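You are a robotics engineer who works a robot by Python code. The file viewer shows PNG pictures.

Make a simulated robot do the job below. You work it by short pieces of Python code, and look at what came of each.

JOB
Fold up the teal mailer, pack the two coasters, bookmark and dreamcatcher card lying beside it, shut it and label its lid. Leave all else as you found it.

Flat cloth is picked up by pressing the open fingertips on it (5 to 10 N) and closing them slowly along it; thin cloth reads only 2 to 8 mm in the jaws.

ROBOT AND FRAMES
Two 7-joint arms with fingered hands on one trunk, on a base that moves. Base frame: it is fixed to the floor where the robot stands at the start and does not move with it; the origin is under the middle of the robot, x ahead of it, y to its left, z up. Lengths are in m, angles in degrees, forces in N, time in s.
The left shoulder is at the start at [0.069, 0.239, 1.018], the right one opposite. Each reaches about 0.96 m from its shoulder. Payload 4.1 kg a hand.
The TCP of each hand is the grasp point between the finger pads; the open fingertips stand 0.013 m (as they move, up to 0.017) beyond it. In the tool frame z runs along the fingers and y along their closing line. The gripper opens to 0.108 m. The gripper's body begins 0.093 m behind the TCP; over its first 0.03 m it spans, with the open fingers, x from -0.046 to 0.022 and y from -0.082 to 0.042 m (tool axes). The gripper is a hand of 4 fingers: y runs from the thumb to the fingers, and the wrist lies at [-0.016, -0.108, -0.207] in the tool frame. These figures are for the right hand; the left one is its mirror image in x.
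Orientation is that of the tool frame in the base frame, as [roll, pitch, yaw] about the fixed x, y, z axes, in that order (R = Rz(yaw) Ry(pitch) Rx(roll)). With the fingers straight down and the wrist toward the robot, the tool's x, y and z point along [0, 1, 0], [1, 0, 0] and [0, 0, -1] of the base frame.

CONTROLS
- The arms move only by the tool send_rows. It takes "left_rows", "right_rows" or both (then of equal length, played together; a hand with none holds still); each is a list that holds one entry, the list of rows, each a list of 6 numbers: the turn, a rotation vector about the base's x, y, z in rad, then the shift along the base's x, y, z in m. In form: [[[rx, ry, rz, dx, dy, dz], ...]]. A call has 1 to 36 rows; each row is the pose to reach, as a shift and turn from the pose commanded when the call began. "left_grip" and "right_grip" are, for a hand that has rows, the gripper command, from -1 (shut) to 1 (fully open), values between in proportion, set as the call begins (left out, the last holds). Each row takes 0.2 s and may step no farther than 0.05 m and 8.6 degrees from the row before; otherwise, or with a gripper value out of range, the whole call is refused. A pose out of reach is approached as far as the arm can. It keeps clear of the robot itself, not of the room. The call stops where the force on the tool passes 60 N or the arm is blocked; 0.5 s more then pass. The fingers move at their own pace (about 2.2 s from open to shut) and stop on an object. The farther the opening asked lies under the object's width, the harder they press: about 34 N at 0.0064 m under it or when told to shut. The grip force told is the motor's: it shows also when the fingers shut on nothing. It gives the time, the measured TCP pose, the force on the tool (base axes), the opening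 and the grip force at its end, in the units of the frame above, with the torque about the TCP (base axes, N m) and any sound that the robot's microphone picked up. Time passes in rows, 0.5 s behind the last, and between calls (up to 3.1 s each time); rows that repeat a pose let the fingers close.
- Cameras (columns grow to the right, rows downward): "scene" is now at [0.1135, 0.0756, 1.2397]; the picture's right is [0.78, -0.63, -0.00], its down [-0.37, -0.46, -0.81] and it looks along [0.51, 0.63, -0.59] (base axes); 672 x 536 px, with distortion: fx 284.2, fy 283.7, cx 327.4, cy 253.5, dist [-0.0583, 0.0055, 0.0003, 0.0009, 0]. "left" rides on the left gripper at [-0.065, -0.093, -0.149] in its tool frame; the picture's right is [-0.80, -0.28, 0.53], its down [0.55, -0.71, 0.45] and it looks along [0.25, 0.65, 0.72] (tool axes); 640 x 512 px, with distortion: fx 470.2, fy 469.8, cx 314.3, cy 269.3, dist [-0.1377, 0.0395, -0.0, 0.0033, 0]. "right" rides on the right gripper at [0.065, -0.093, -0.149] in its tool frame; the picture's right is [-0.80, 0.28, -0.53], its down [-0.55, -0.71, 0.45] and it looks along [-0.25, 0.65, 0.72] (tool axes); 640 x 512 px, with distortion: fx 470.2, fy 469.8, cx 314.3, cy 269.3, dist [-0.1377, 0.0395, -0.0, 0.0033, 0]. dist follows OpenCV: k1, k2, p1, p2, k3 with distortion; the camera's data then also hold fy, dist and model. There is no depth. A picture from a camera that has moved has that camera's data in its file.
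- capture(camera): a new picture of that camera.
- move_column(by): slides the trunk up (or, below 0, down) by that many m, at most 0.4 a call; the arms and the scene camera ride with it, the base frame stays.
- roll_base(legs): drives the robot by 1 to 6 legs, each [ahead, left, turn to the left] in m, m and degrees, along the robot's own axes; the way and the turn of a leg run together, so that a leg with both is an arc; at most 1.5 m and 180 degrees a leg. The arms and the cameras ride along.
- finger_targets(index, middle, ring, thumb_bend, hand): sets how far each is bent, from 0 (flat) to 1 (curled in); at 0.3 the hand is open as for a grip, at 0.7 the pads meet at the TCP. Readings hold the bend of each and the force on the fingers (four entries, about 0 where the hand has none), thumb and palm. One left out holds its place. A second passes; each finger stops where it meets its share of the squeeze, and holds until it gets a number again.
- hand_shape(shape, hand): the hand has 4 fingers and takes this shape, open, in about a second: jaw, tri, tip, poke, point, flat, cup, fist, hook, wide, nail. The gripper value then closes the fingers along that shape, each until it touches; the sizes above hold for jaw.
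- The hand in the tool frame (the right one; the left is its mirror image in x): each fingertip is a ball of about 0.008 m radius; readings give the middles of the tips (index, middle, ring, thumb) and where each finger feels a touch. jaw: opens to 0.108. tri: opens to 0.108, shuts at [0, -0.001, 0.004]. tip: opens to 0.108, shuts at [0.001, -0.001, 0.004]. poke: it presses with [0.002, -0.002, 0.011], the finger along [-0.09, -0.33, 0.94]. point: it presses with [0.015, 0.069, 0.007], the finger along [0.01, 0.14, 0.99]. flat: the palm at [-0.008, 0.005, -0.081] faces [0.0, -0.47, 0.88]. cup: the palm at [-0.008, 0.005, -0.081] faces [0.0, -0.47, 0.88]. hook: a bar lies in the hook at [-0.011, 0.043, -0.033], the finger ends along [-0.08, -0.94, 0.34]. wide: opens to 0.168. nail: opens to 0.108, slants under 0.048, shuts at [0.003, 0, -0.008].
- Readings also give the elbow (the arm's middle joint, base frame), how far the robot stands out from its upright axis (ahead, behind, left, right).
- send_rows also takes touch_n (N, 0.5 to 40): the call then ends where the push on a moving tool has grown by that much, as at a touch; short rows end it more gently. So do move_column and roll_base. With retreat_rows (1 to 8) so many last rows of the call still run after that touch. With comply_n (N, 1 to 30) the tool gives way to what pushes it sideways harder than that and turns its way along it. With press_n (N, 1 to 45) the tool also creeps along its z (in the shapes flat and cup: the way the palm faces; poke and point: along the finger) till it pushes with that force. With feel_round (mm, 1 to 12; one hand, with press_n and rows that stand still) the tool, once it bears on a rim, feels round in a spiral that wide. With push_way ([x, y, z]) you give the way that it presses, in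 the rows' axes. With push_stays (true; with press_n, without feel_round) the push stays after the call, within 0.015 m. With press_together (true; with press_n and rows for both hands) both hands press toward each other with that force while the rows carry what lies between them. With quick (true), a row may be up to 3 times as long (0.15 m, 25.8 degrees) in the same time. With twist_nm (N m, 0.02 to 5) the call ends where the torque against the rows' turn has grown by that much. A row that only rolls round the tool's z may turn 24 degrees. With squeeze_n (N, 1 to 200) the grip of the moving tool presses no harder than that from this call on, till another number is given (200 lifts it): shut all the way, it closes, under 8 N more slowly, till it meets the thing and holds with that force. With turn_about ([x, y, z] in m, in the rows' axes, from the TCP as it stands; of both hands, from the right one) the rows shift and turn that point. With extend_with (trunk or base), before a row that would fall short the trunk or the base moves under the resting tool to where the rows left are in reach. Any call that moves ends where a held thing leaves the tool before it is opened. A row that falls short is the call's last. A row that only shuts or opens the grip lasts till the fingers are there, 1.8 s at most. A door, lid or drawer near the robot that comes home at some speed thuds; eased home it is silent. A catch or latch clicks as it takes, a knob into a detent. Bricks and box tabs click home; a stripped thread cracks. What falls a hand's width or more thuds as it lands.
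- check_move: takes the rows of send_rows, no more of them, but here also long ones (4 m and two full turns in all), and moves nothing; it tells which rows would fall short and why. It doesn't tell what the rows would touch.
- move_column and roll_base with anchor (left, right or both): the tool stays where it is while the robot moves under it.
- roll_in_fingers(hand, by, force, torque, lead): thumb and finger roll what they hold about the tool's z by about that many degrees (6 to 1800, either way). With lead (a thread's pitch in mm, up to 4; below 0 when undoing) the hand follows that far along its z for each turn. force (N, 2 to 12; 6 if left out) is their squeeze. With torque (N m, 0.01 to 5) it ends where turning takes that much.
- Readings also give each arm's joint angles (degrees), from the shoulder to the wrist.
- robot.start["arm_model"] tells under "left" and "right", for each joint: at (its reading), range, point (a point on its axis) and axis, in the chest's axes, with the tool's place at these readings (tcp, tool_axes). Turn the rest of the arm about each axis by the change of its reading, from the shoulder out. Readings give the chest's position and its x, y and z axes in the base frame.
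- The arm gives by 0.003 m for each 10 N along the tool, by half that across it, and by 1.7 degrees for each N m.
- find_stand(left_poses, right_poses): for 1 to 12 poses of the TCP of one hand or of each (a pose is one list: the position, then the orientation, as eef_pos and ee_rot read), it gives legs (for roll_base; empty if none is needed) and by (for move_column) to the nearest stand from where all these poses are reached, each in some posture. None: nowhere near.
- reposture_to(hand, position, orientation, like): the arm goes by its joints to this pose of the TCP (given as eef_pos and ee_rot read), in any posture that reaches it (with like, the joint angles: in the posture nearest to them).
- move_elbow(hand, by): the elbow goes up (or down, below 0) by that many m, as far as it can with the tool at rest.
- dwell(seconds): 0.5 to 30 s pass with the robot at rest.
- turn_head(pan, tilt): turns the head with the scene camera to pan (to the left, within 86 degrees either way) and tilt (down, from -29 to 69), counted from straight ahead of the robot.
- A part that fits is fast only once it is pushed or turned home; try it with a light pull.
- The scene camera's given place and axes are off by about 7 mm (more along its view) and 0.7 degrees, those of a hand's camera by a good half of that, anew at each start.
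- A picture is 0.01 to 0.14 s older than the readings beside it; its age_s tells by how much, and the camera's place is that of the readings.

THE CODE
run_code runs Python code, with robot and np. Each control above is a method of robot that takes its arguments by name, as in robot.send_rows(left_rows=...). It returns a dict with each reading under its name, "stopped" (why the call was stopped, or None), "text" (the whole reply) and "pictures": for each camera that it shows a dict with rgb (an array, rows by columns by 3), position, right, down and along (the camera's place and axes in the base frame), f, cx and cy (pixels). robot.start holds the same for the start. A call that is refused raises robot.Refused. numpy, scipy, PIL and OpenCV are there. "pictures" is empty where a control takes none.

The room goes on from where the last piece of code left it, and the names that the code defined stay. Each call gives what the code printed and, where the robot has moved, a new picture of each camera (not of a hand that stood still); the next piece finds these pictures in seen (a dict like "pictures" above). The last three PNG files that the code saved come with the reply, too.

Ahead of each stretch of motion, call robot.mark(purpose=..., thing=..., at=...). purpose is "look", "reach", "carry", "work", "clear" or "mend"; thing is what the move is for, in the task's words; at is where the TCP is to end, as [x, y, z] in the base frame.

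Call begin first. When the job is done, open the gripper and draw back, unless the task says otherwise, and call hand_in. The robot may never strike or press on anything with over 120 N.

Request:
begin()

```text
The code runs in /workdir/runs/start0.
time: 0.0
left_eef_pos: [0.4447, 0.5077, 1.0111]
left_ee_rot: [-179.9, 0.0, 90.1]
left_contact_force: [0.2, 0.2, 0.3]
left_wrist_torque: [-0.02, 0.01, -0.01]
left_gripper_width: 0.1075
left_gripper_force: 0.0
left_shape: jaw
left_bend: [0.3, 0.3, 0.3, 0.3]
left_finger forces: [0.0, 0.0, 0.1, 0.1, 0.0, 0.0]
left_fingertips: [[-0.0097, 0.0611, 0.0036], [0.0105, 0.0623, 0.0039], [0.0277, 0.0617, -0.0006], [0.0074, -0.0607, 0.0023]]
left_joint angles: [-3.3, 84.9, 42.7, 127.8, 88.8, -93.9, 33.5]
left_elbow: [0.0862, 0.6219, 1.0009]
right_eef_pos: [0.5599, 0.0438, 0.9578]
right_ee_rot: [-179.8, 0.0, 90.1]
right_contact_force: [0.3, -0.2, 0.5]
right_wrist_torque: [0.0, -0.03, 0.0]
right_gripper_width: 0.1077
right_gripper_force: 0.0
right_shape: jaw
right_bend: [0.3, 0.3, 0.3, 0.3]
right_finger forces: [0.0, 0.0, 0.0, 0.1, 0.1, 0.0]
right_fingertips: [[0.0093, 0.0605, 0.0041], [-0.0104, 0.062, 0.004], [-0.0276, 0.0614, -0.0005], [-0.0075, -0.0611, 0.0017]]
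right_joint angles: [102.5, 37.7, -68.2, 100.6, -108.2, 92.3, -96.5]
right_elbow: [0.4498, -0.3076, 1.1602]
trunk travel left (down, up): [-0.525, 0.415]
robot x, y, heading: [-0.004, 0.0008, 0.3]
stands out: [0.642, 0.289, 0.697, 0.363]
chest position: [0.0028, 0.002, 1.0184]
chest axes: [[1.0, 0.0, -0.0032], [0.0, 1.0, -0.002], [0.0032, 0.002, 1.0]]
head pan, tilt: [50.9, 35.8]
at 0 s; pictures: scene, right, left
```

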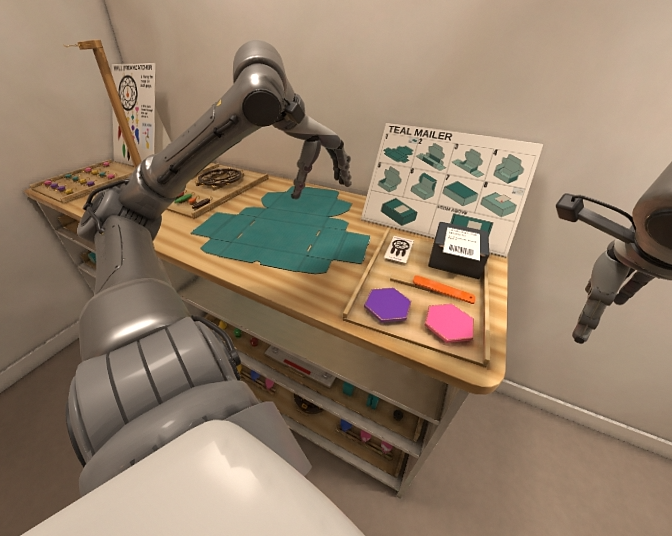

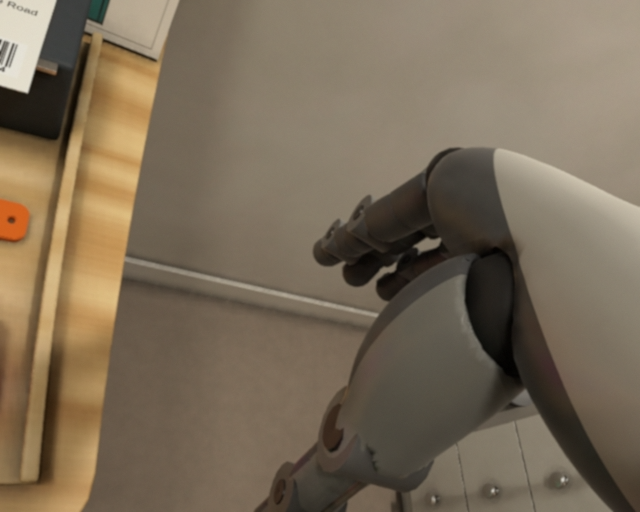

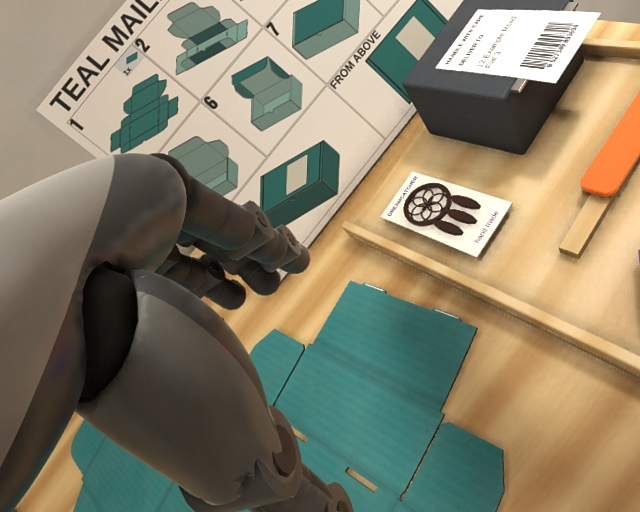

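```python
import numpy as np, cv2
from PIL import Image
print(robot.start.keys())
P=robot.start['pictures']
for k,v in P.items():
    print(k,{a:(b if a!='rgb' else b.shape) for a,b in v.items()})
def crop(pic,x0,y0,x1,y1,s,name):
    im=pic['rgb'] if isinstance(pic,dict) else pic
    im=np.asarray(im)[y0:y1,x0:x1]
    im=cv2.resize(im,None,fx=s,fy=s,interpolation=cv2.INTER_CUBIC)
    Image.fromarray(im).save(name)
crop(P['scene'],350,110,560,270,6,'a.png')
crop(P['scene'],180,170,520,400,4,'b.png')
crop(P['left'],0,0,460,260,3,'c.png')
print(robot.start['arm_model'])
print([m for m in dir(robot) if not m.startswith('_')])
```

```text
dict_keys(['stopped', 'text', 'time', 'left_eef_pos', 'left_ee_rot', 'left_contact_force', 'left_wrist_torque', 'left_gripper_width', 'left_gripper_force', 'left_shape', 'left_bend', 'left_finger forces', 'left_fingertips', 'left_joint angles', 'left_elbow', 'right_eef_pos', 'right_ee_rot', 'right_contact_force', 'right_wrist_torque', 'right_gripper_width', 'right_gripper_force', 'right_shape', 'right_bend', 'right_finger forces', 'right_fingertips', 'right_joint angles', 'right_elbow', 'trunk travel left (down, up)', 'robot x, y, heading', 'stands out', 'chest position', 'chest axes', 'head pan, tilt', 'pictures', 'arm_model'])
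scene {'position': array([0.1135, 0.0756, 1.2397]), 'right': array([ 0.7756, -0.6313, -0.0012]), 'down': array([-0.3719, -0.4553, -0.8089]), 'along': array([ 0.5101,  0.6278, -0.5879]), 'f': 284.2, 'cx': 327.4, 'cy': 253.5, 'fy': 283.7, 'dist': array([-0.0583,  0.0055,  0.0003,  0.0009,  0.    ]), 'model': 'radial', 'age_s': 0.104, 'rgb': (536, 672, 3)}
right {'position': array([0.4666, 0.1108, 1.1066]), 'right': array([ 0.2819, -0.7981,  0.5326]), 'down': array([-0.7076, -0.5478, -0.4464]), 'along': array([ 0.648, -0.251, -0.719]), 'f': 470.2, 'cx': 314.3, 'cy': 269.3, 'fy': 469.8, 'dist': array([-0.1377,  0.0395, -0.    ,  0.0033,  0.    ]), 'model': 'radial', 'age_s': 0.108, 'rgb': (512, 640, 3)}
left {'position': array([0.3506, 0.4432, 1.1607]), 'right': array([-0.2842, -0.7972, -0.5326]), 'down': array([-0.7071,  0.5495, -0.4451]), 'along': array([ 0.6475,  0.25  , -0.7199]), 'f': 470.2, 'cx': 314.3, 'cy': 269.3, 'fy': 469.8, 'dist': array([-0.1377,  0.0395, -0.    ,  0.0033,  0.    ]), 'model': 'radial', 'age_s': 0.101, 'rgb': (512, 640, 3)}
{'left': {'at': [-3.32, 84.86, 42.73, 127.78, 88.77, -93.91, 33.53], 'range': [[-66.0, 170.0], [-23.0, 147.0], [-147.0, 147.0], [2.0, 144.0], [-164.0, 164.0], [-115.0, 115.0], [-172.0, 172.0]], 'point': [[0.0667, 0.1636, 0.0009], [0.0654, 0.2372, 0.001], [0.063, 0.3516, -0.009], [0.0813, 0.6208, -0.0122], [0.1611, 0.5886, 0.0567], [0.329, 0.5187, 0.2037], [0.3623, 0.5189, 0.1599]], 'axis': [[0.001, -0.9547, -0.2975], [0.9985, 0.0172, -0.0521], [0.0217, -0.996, 0.087], [0.6405, -0.053, -0.7662], [-0.62, 0.553, -0.5565], [-0.4393, -0.8324, -0.3377], [-0.6062, -0.0027, 0.7953]], 'slides': [False, False, False, False, False, False, False], 'tcp': [0.4383, 0.5032, -0.0027], 'tool_axes': [[0.0, 1.0, 0.0033], [1.0, 0.0, 0.0055], [0.0055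, 0.0033, -1.0]]}, 'right': {'at': [102.47, 37.74, -68.16, 100.59, -108.25, 92.25, -96.46], 'range': [[-66.0, 170.0], [-23.0, 147.0], [-147.0, 147.0], [2.0, 144.0], [-164.0, 164.0], [-115.0, 115.0], [-172.0, 172.0]], 'point': [[0.0667, -0.1677, 0.0002], [0.0879, -0.2336, 0.0254], [0.1928, -0.2653, 0.0598], [0.445, -0.3091, 0.145], [0.4816, -0.2072, 0.1661], [0.4448, 0.023, 0.1498], [0.4781, 0.0231, 0.106]], 'axis': [[-0.0009, -0.9559, 0.2936], [0.219, -0.2866, -0.9327], [0.9133, -0.2762, 0.2993], [-0.331, -0.0751, 0.9406], [0.0654, 0.9926, 0.1023], [-0.7903, 0.1141, -0.6019], [0.6061, 0.0024, -0.7954]], 'slides': [False, False, False, False, False, False, False], 'tcp': [0.5541, 0.0398, -0.0565], 'tool_axes': [[-0.0002, 1.0, 0.0029], [1.0, 0.0002, 0.0054], [0.0054, 0.0029, -1.0]]}}
['Refused', 'start']
at 0 s; pictures: a.png, b.png, c.png
```

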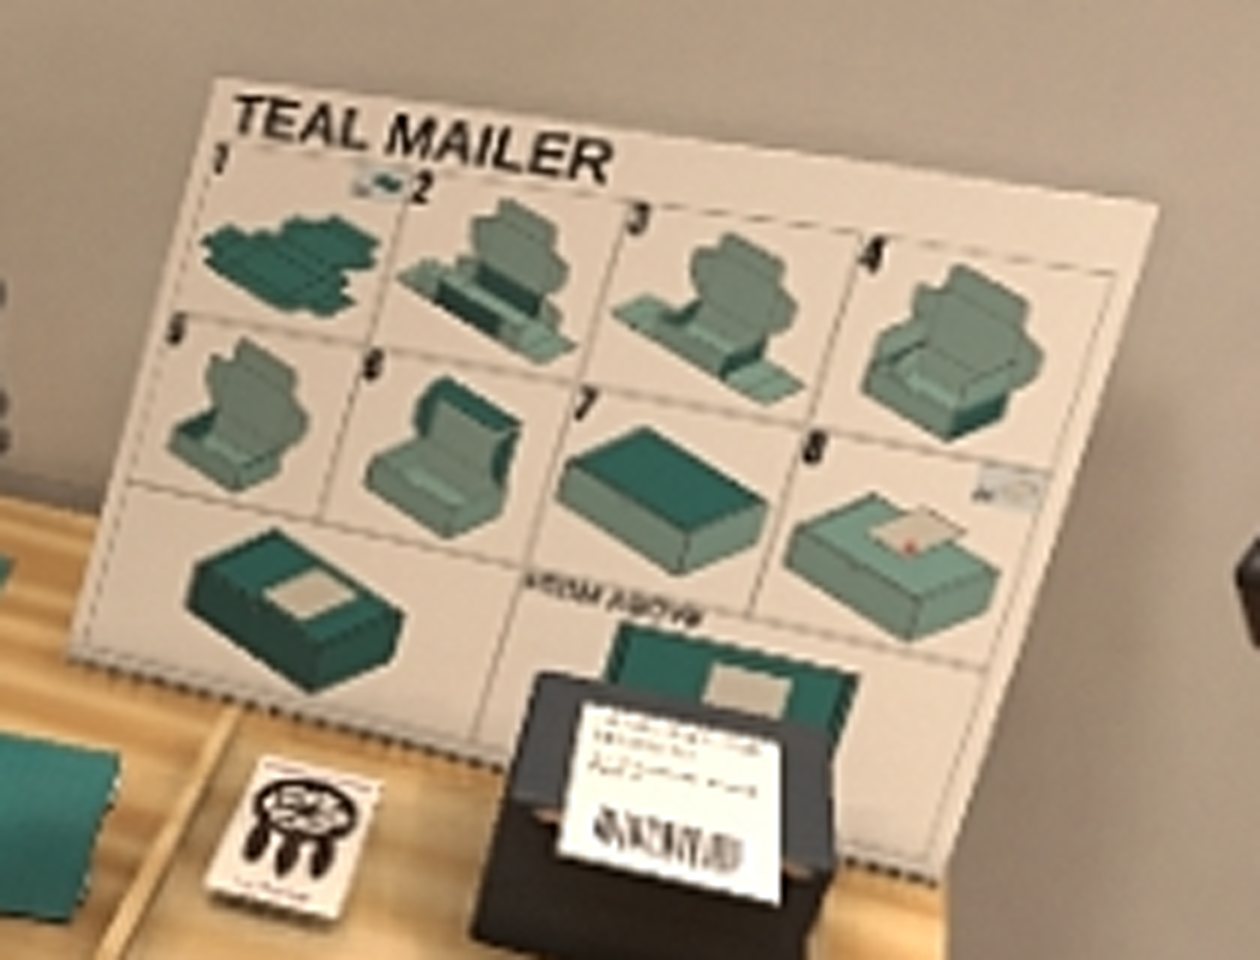

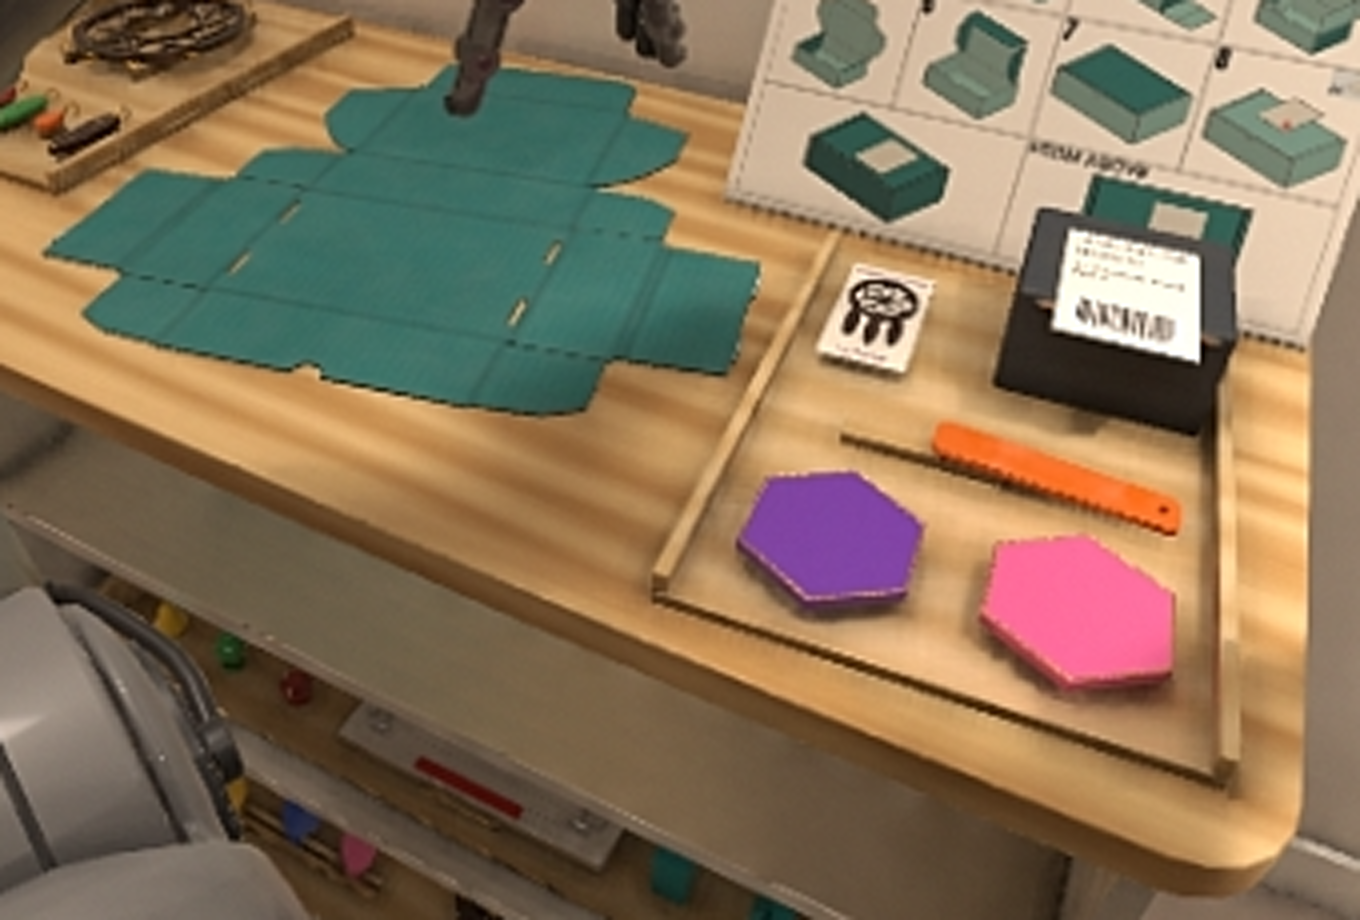

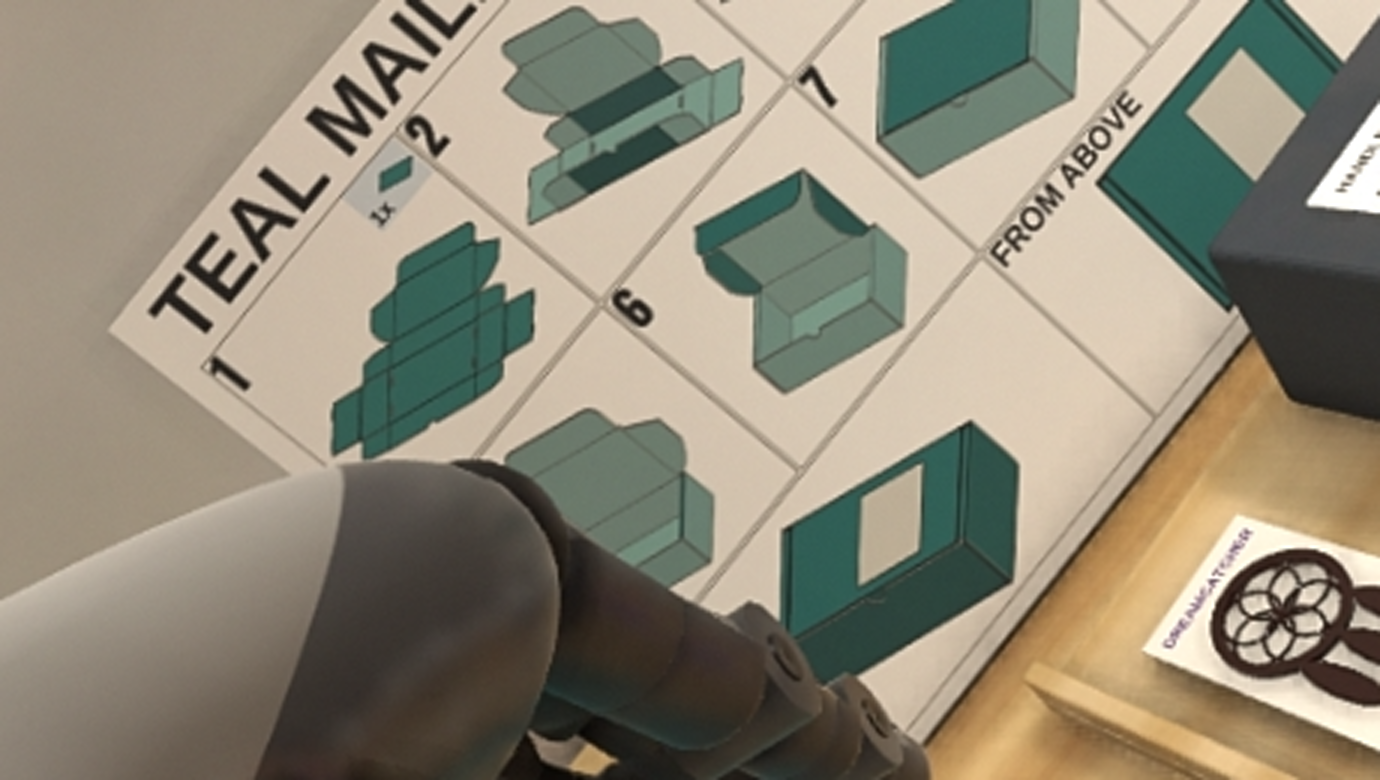

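```python
from scipy.spatial.transform import Rotation as Rot
def K(p): return np.array([[p['f'],0,p['cx']],[0,p['fy'],p['cy']],[0,0,1.]])
def RC(p):
    M=np.array([p['right'],p['down'],p['along']],float)
    U,S,Vt=np.linalg.svd(M); return U@Vt
def ray(p,u,v):
    q=cv2.undistortPointsIter(np.array([[[u,v]]],float),K(p),np.array(p['dist'],float),None,None,(cv2.TERM_CRITERIA_COUNT|cv2.TERM_CRITERIA_EPS,100,1e-9))[0,0]
    d=RC(p).T@np.array([q[0],q[1],1]); return d/np.linalg.norm(d)
def onz(p,u,v,z):
    d=ray(p,u,v); o=np.array(p['position']); return o+d*(z-o[2])/d[2]
def proj(p,X):
    X=np.atleast_2d(np.array(X,float)); c=(X-np.array(p['position']))@RC(p).T
    uv,_=cv2.projectPoints(c.reshape(-1,1,3),np.zeros(3),np.zeros(3),K(p),np.array(p['dist'],float))
    return uv.reshape(-1,2)
def tri(obs):
    A=np.zeros((3,3));b=np.zeros(3)
    for p,u,v in obs:
        d=ray(p,u,v);M=np.eye(3)-np.outer(d,d);A+=M;b+=M@np.array(p['position'])
    X=np.linalg.solve(A,b)
    err=[np.linalg.norm(np.cross(X-np.array(p['position']),ray(p,u,v))) for p,u,v in obs]
    return X.round(4),np.round(err,4)
np.set_printoptions(precision=4,suppress=True,linewidth=160)
S=P['scene'];L=P['left'];Rr=P['right']
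def gcrop(pic,x0,y0,x1,y1,s,name,step=20):
    im=pic['rgb'] if isinstance(pic,dict) else pic
    im=np.ascontiguousarray(np.asarray(im)[y0:y1,x0:x1])
    im=cv2.resize(im,None,fx=s,fy=s,interpolation=cv2.INTER_CUBIC)
    for x in range((x0//step+1)*step,x1,step):
        X=int((x-x0+.5)*s); cv2.line(im,(X,0),(X,8),(255,255,0),1); cv2.putText(im,str(x),(X-12,20),0,0.4,(255,255,0),1)
    for y in range((y0//step+1)*step,y1,step):
        Y=int((y-y0+.5)*s); cv2.line(im,(0,Y),(8,Y),(255,255,0),1); cv2.putText(im,str(y),(10,Y+4),0,0.4,(255,255,0),1)
    Image.fromarray(im).save(name)
# rough
print(tri([(S,180+759/4,170+262/4),(L,350,282)]))
print(tri([(S,180+727/4,170+375/4),(L,477,326)]))
print(tri([(S,180+855/4,170+263/4),(L,381,217)]))
print(tri([(S,180+903/4,170+375/4),(L,513,203)]))
print(tri([(S,180+818/4,170+355/4),(L,478,256)]))
print(tri([(S,180+936/4,170+280/4),(L,413,172)]))
gcrop(L,220,150,640,512,3,'a.png')
```

```text
(array([0.6409, 0.5377, 0.7984]), array([0.0049, 0.0049]))
(array([0.5266, 0.4552, 0.8025]), array([0.0044, 0.0044]))
(array([0.6736, 0.4771, 0.8145]), array([0.0036, 0.0036]))
(array([0.5969, 0.3744, 0.8168]), array([0.0026, 0.0026]))
(array([0.5746, 0.4234, 0.8135]), array([0.0036, 0.0036]))
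(array([0.6976, 0.4263, 0.8163]), array([0.0034, 0.0034]))
at 0 s; pictures: a.png
```

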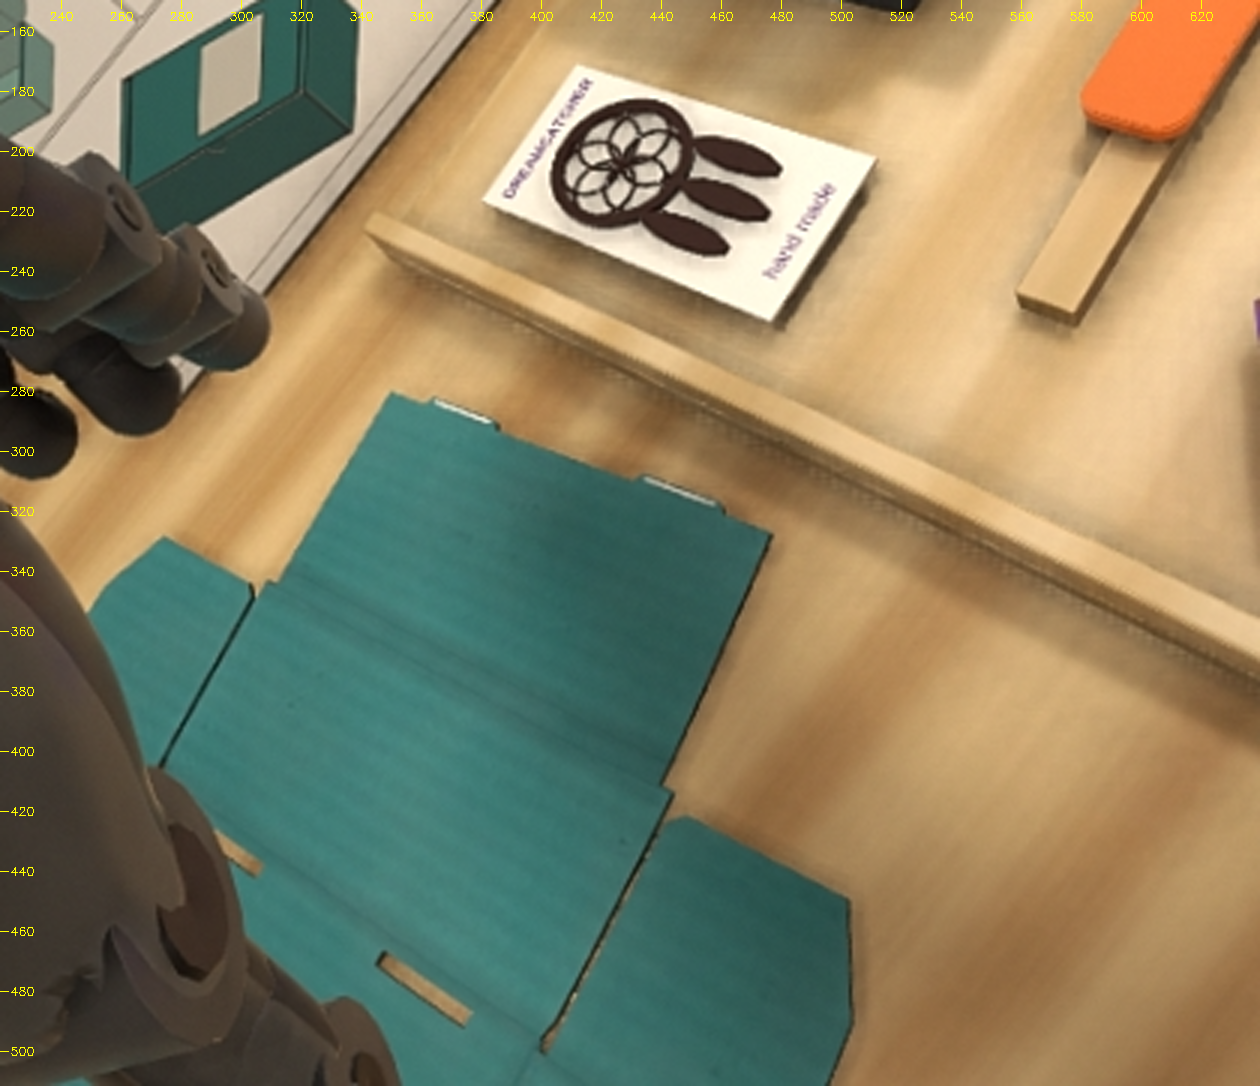

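```python
def ortho(p,z,xr,yr,res=0.001,name=None,grid=0.05):
    # picture: up = +x, left = +y
    xs=np.arange(xr[1],xr[0],-res); ys=np.arange(yr[1],yr[0],-res)
    Y,X=np.meshgrid(ys,xs)
    pts=np.stack([X.ravel(),Y.ravel(),np.full(X.size,z)],1)
    c=(pts-np.array(p['position']))@RC(p).T
    ok=c[:,2]>0.02
    x=c[:,0]/c[:,2];y=c[:,1]/c[:,2];r2=x*x+y*y
    k1,k2,p1,p2,k3=p['dist']
    rad=1+k1*r2+k2*r2*r2
    xd=x*rad+2*p1*x*y+p2*(r2+2*x*x); yd=y*rad+p1*(r2+2*y*y)+2*p2*x*y
    u=p['f']*xd+p['cx'];v=p['fy']*yd+p['cy']
    u[~ok|(r2>4)]=-10
    im=cv2.remap(np.asarray(p['rgb']),u.reshape(X.shape).astype(np.float32),v.reshape(X.shape).astype(np.float32),cv2.INTER_CUBIC)
    if grid:
        for x in np.arange(np.ceil(xr[0]/grid)*grid,xr[1],grid):
            r=int(round((xr[1]-x)/res)); cv2.putText(im,'%.2f'%x,(2,r+4),0,0.4,(255,255,0),1)
            for y in np.arange(np.ceil(yr[0]/grid)*grid,yr[1],grid):
                cc=int(round((yr[1]-y)/res)); cv2.drawMarker(im,(cc,r),(255,255,0),cv2.MARKER_CROSS,6,1)
        for y in np.arange(np.ceil(yr[0]/grid)*grid,yr[1],grid):
            cc=int(round((yr[1]-y)/res)); cv2.putText(im,'%.2f'%y,(cc-14,12),0,0.4,(255,255,0),1)
    if name: Image.fromarray(im).save(name)
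    return im
ortho(S,0.80,(0.1,1.0),(0.0,1.4),0.001,'a.png')
ortho(L,0.80,(0.3,0.9),(0.1,0.9),0.0007,'b.png');
```

```text
at 0 s; pictures: a.png, b.png
```

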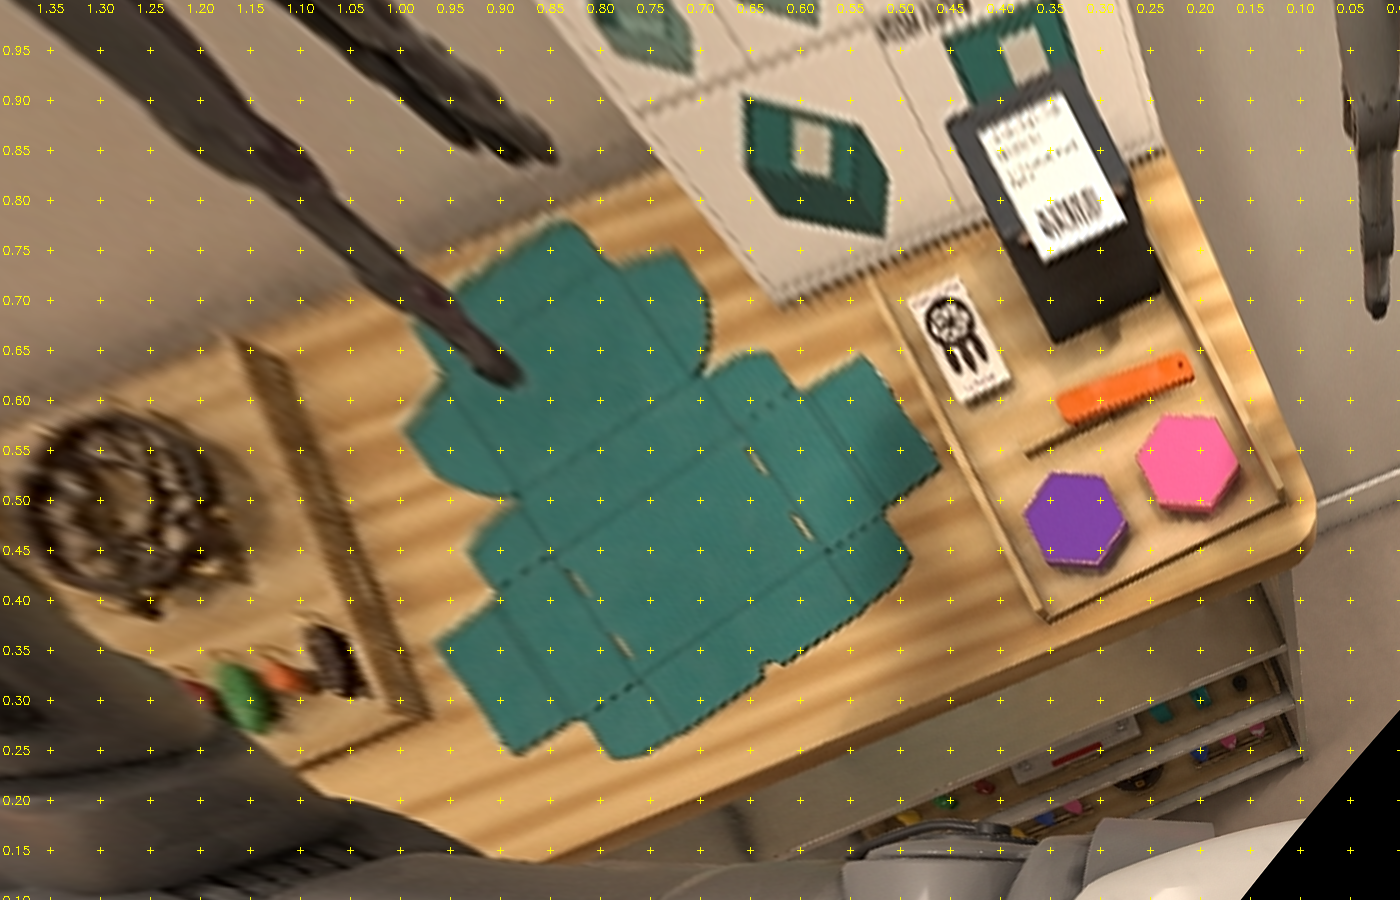

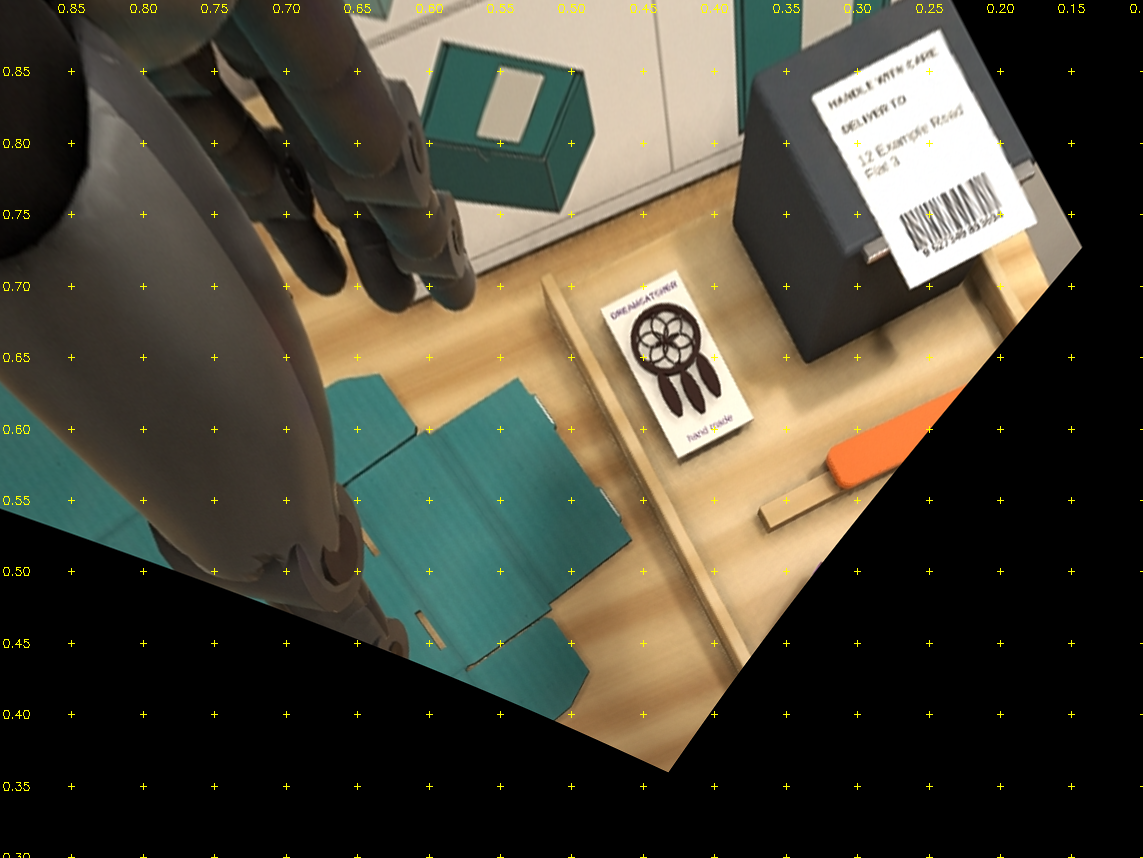

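```python
def show(r,keys=None):
    print('stopped:',r['stopped'])
    print(r['text'])
robot.mark(purpose='reach',thing='teal mailer',at=[0.445,0.508,1.19])
r=robot.move_column(by=0.18)
r=robot.turn_head(pan=0,tilt=55)
show(r)
```

```text
stopped: None
time: 4.3
left_eef_pos: [0.4449, 0.5074, 1.1902]
left_ee_rot: [-179.9, 0.1, 90.1]
left_contact_force: [0.3, -0.1, -0.5]
left_wrist_torque: [0.0, 0.01, -0.01]
left_gripper_width: 0.1075
left_gripper_force: 0.2
left_shape: jaw
left_bend: [0.3, 0.3, 0.3, 0.3]
left_finger forces: [0.0, 0.0, 0.1, 0.0, 0.0, 0.1]
left_fingertips: [[-0.0097, 0.0611, 0.0036], [0.0105, 0.0623, 0.0039], [0.0277, 0.0617, -0.0006], [0.0074, -0.0607, 0.0023]]
left_joint angles: [-3.3, 84.7, 42.7, 127.9, 88.7, -94.0, 33.6]
left_elbow: [0.0842, 0.6227, 1.1845]
right_eef_pos: [0.5604, 0.045, 1.1363]
right_ee_rot: [-179.8, 0.0, 90.1]
right_contact_force: [-0.5, 0.2, 0.7]
right_wrist_torque: [-0.02, -0.01, -0.03]
right_gripper_width: 0.1077
right_gripper_force: 0.1
right_shape: jaw
right_bend: [0.3, 0.3, 0.3, 0.3]
right_finger forces: [0.1, 0.0, 0.0, 0.1, 0.0, 0.0]
right_fingertips: [[0.0093, 0.0605, 0.0041], [-0.0104, 0.062, 0.004], [-0.0276, 0.0614, -0.0005], [-0.0075, -0.0611, 0.0017]]
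right_joint angles: [102.4, 37.7, -68.2, 100.7, -108.3, 92.3, -96.4]
right_elbow: [0.4488, -0.3064, 1.3422]
trunk travel left (down, up): [-0.705, 0.235]
robot x, y, heading: [-0.004, 0.0008, 0.3]
stands out: [0.643, 0.289, 0.698, 0.362]
chest position: [0.0035, 0.0024, 1.1989]
chest axes: [[1.0, 0.0, -0.0032], [0.0, 1.0, -0.002], [0.0032, 0.002, 1.0]]
head pan, tilt: [0.1, 54.9]
at 4 s; pictures: scene, right, left
```

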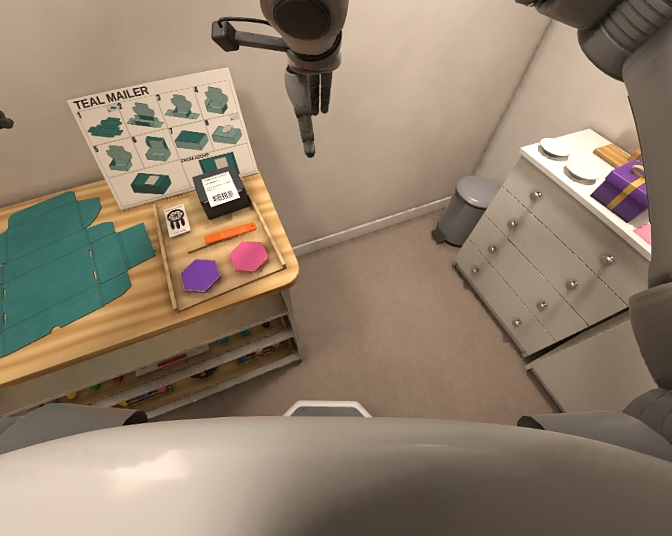

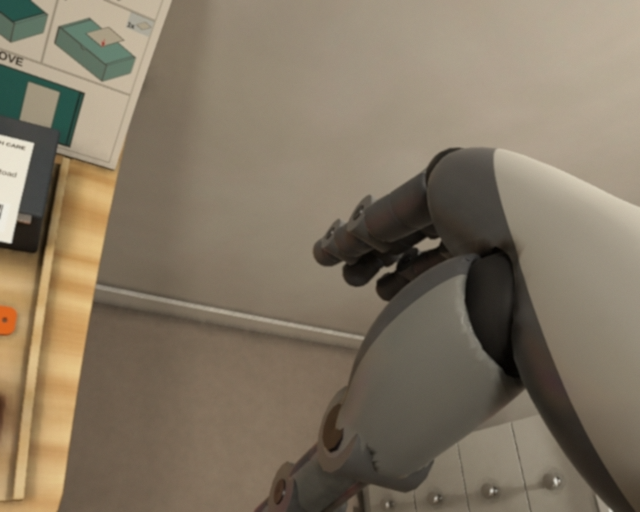

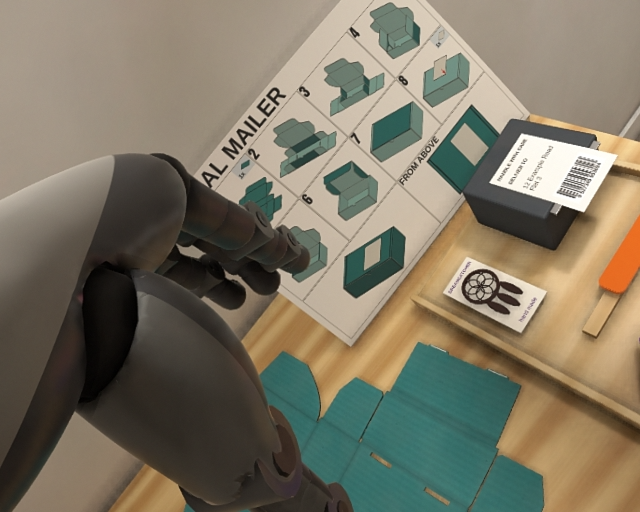

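```python
P1={k:v for k,v in seen.items()}
S1,L1,R1=P1['scene'],P1['left'],P1['right']
print(S1['position'],S1['along'])
for z in (0.2,0.3,0.4,0.6): print(z,onz(S1,328,401,z),onz(S1,297,401,z),onz(S1,284,415,z))
# bench front edge
for uv in [(0,385),(150,331),(280,287)]: print(onz(S1,*uv,0.80))
print('leg',onz(S1,301,364,0.0),'wall',onz(S1,300,250,0),onz(S1,440,208,0))
gcrop(L1,190,0,520,350,3.6,'a.png')
gcrop(S1,0,60,310,360,4,'b.png')
gcrop(S,0,20,280,240,4.5,'c.png')
```

```text
[0.1314 0.003  1.3919] [ 0.5721 -0.0007 -0.8202]
0.2 [ 0.279  -0.0012  0.2   ] [0.2783 0.1166 0.2   ] [0.2299 0.1622 0.2   ]
0.3 [ 0.2666 -0.0008  0.3   ] [0.266 0.107 0.3  ] [0.2216 0.1489 0.3   ]
0.4 [ 0.2542 -0.0005  0.4   ] [0.2537 0.0975 0.4   ] [0.2134 0.1355 0.4   ]
0.6 [0.2295 0.0002 0.6   ] [0.229  0.0785 0.6   ] [0.1969 0.1088 0.6   ]
[0.212  0.6767 0.8   ]
[0.3366 0.3895 0.8   ]
[0.4477 0.1138 0.8   ]
leg [0.4636 0.1258 0.    ] wall [1.1274 0.167  0.    ] [ 1.483  -0.7638  0.    ]
at 4 s; pictures: a.png, b.png, c.png
```

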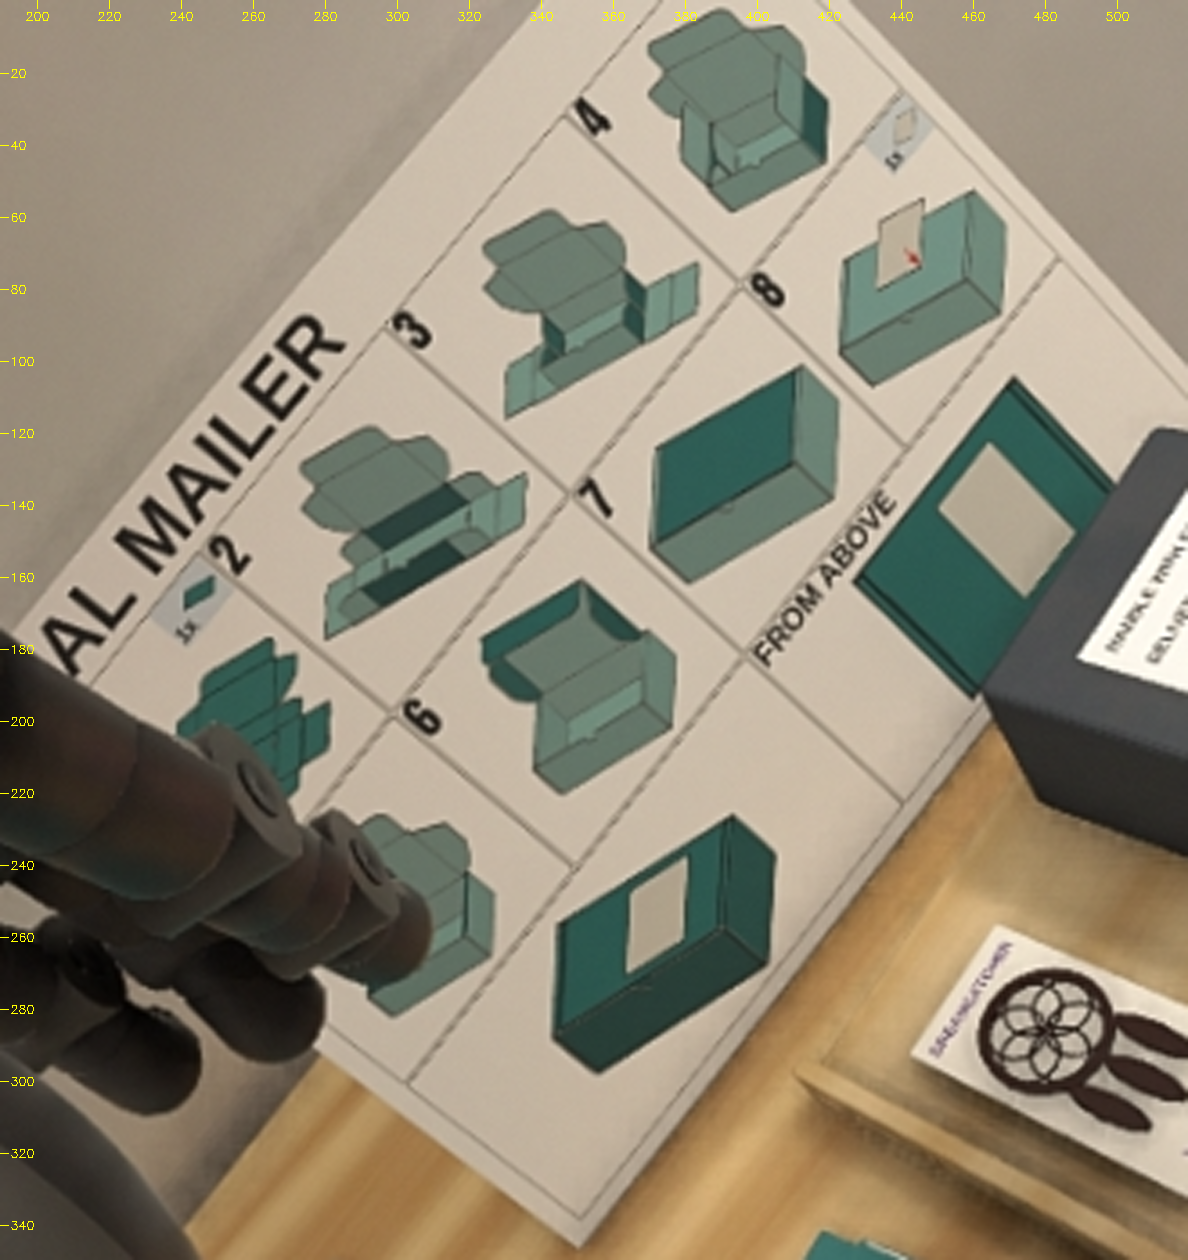

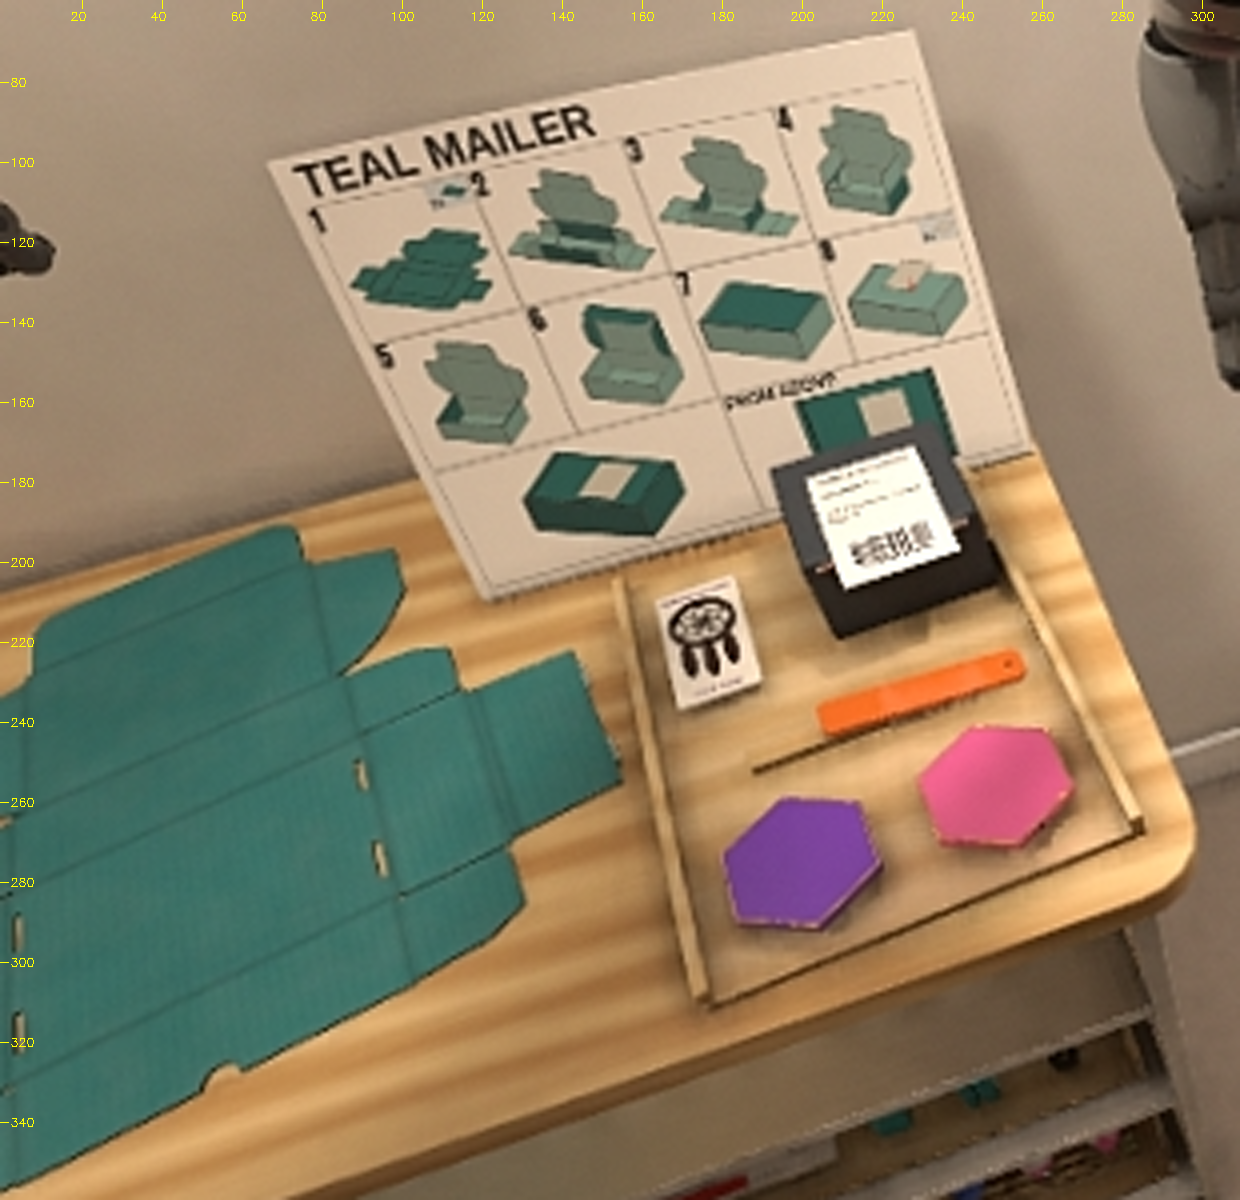

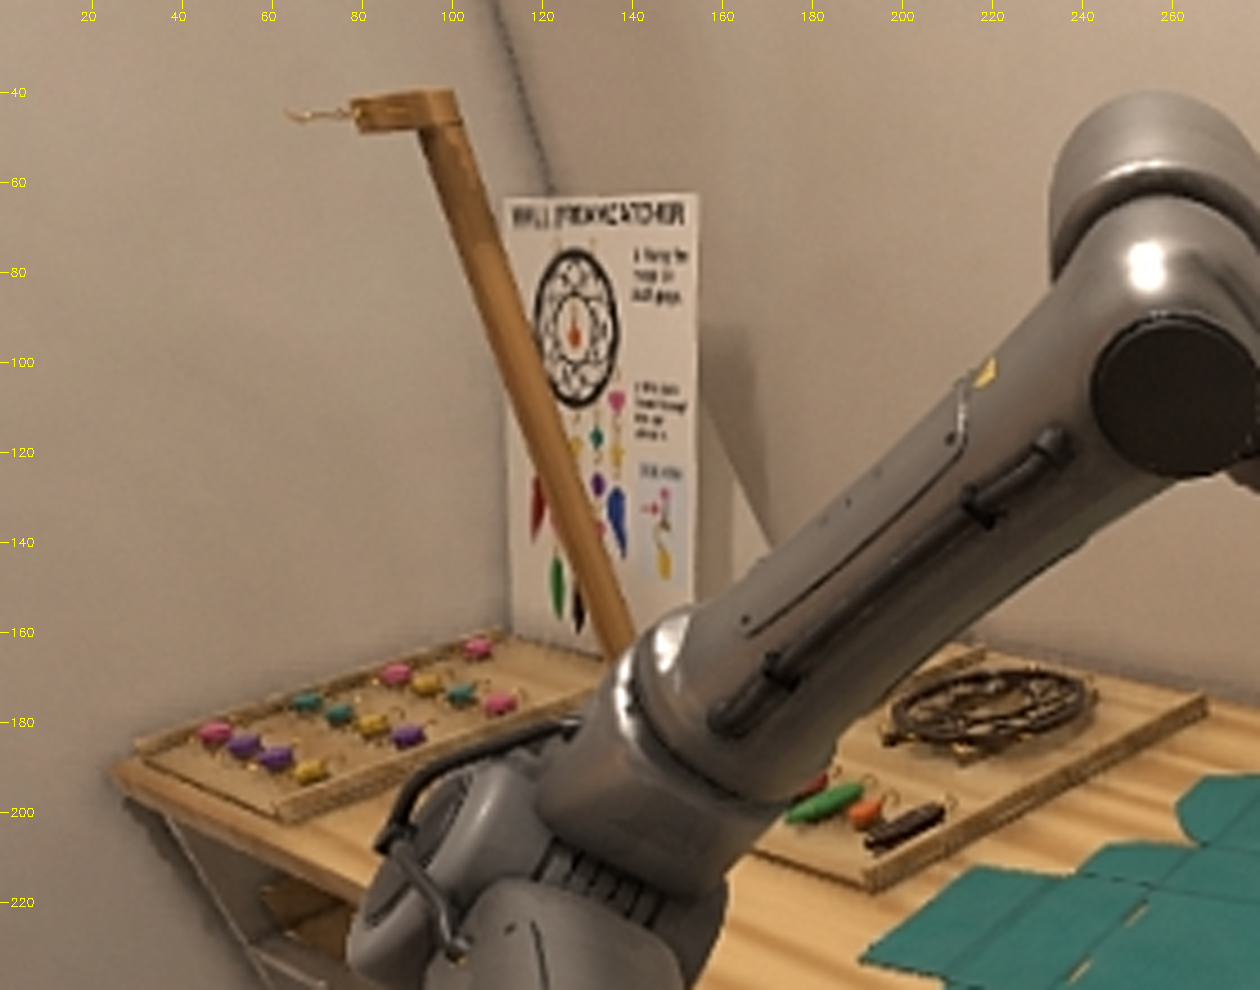

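```python
th=np.radians(22.5); n_=np.array([np.cos(th),np.sin(th),0]); t_=np.array([-np.sin(th),np.cos(th),0])
def nt(X): return np.array([X@n_,X@t_,X[2]]).round(3)
for uv in [(143,178),(150,190),(135,160),(30,190),(65,202),(193,217),(266,176)]: print(uv,nt(onz(S,*uv,0.80)))
f=onz(S,143,178,0.8); d=ray(S,97,42); o=S['position']; s=np.linalg.norm((f-o)[:2])/np.linalg.norm(d[:2]); print('top',nt(o+d*s))
for uv in [(0,385),(150,331),(280,287),(120,209),(257,172),(100,177),(0,208)]: print(uv,nt(onz(S1,*uv,0.80)))
print('sheet top',nt(tri([(S,386,123),(S1,66,100)])[0]),nt(tri([(S,543,144),(S1,228,67)])[0]))
print('base ctr',nt(np.array([0.44,0.70,0.8])))
```

```text
(143, 178) [0.779 1.292 0.8  ]
(150, 190) [0.711 1.139 0.8  ]
(135, 160) [0.919 1.58  0.8  ]
(30, 190) [0.472 1.647 0.8  ]
(65, 202) [0.488 1.35  0.8  ]
(193, 217) [0.637 0.797 0.8  ]
(266, 176) [1.038 0.813 0.8  ]
top [0.785 1.289 1.299]
(0, 385) [0.455 0.544 0.8  ]
(150, 331) [0.46  0.231 0.8  ]
(280, 287) [ 0.457 -0.066  0.8  ]
(120, 209) [0.886 0.301 0.8  ]
(257, 172) [ 0.885 -0.119  0.8  ]
(100, 177) [1.074 0.371 0.8  ]
(0, 208) [1.056 0.68  0.8  ]
sheet top [1.055 0.312 1.054] [ 1.071 -0.121  1.048]
base ctr [0.674 0.478 0.8  ]
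at 4 s; pictures: none, as the robot has not moved
```

```python
robot.mark(purpose='reach',thing='teal mailer',at=[0.14,1.09,1.19])
r=robot.roll_base(legs=[[0.018,0.465,22.2]])
show(r)
```

```text
stopped: None
time: 7.8
left_eef_pos: [0.1462, 1.0943, 1.1893]
left_ee_rot: [-179.9, 0.2, 112.4]
left_contact_force: [-0.8, -0.3, 0.2]
left_wrist_torque: [-0.03, -0.02, -0.04]
left_gripper_width: 0.1075
left_gripper_force: 0.0
left_shape: jaw
left_bend: [0.3, 0.3, 0.3, 0.3]
left_finger forces: [0.0, 0.0, 0.0, 0.0, 0.1, 0.0]
left_fingertips: [[-0.0097, 0.0611, 0.0036], [0.0105, 0.0623, 0.0039], [0.0277, 0.0617, -0.0006], [0.0074, -0.0607, 0.0023]]
left_joint angles: [-3.3, 84.7, 42.7, 127.8, 88.8, -94.0, 33.6]
left_elbow: [-0.2298, 1.0639, 1.1844]
right_eef_pos: [0.4295, 0.7092, 1.1366]
right_ee_rot: [-179.9, 0.2, 112.3]
right_contact_force: [0.7, 0.2, 0.8]
right_wrist_torque: [-0.01, 0.01, 0.01]
right_gripper_width: 0.1077
right_gripper_force: 0.0
right_shape: jaw
right_bend: [0.3, 0.3, 0.3, 0.3]
right_finger forces: [0.1, 0.0, 0.1, 0.0, 0.0, 0.0]
right_fingertips: [[0.0093, 0.0605, 0.0041], [-0.0104, 0.062, 0.004], [-0.0276, 0.0614, -0.0005], [-0.0075, -0.0611, 0.0017]]
right_joint angles: [102.4, 37.7, -68.2, 100.6, -108.3, 92.3, -96.4]
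right_elbow: [0.4628, 0.3408, 1.3435]
trunk travel left (down, up): [-0.706, 0.234]
robot x, y, heading: [-0.0744, 0.4583, 21.9]
stands out: [0.642, 0.289, 0.699, 0.361]
chest position: [-0.0695, 0.4604, 1.1994]
chest axes: [[0.925, 0.3801, -0.0032], [-0.3801, 0.925, -0.0027], [0.0019, 0.0037, 1.0]]
head pan, tilt: [0.1, 54.9]
at 8 s; pictures: scene, right, left
```

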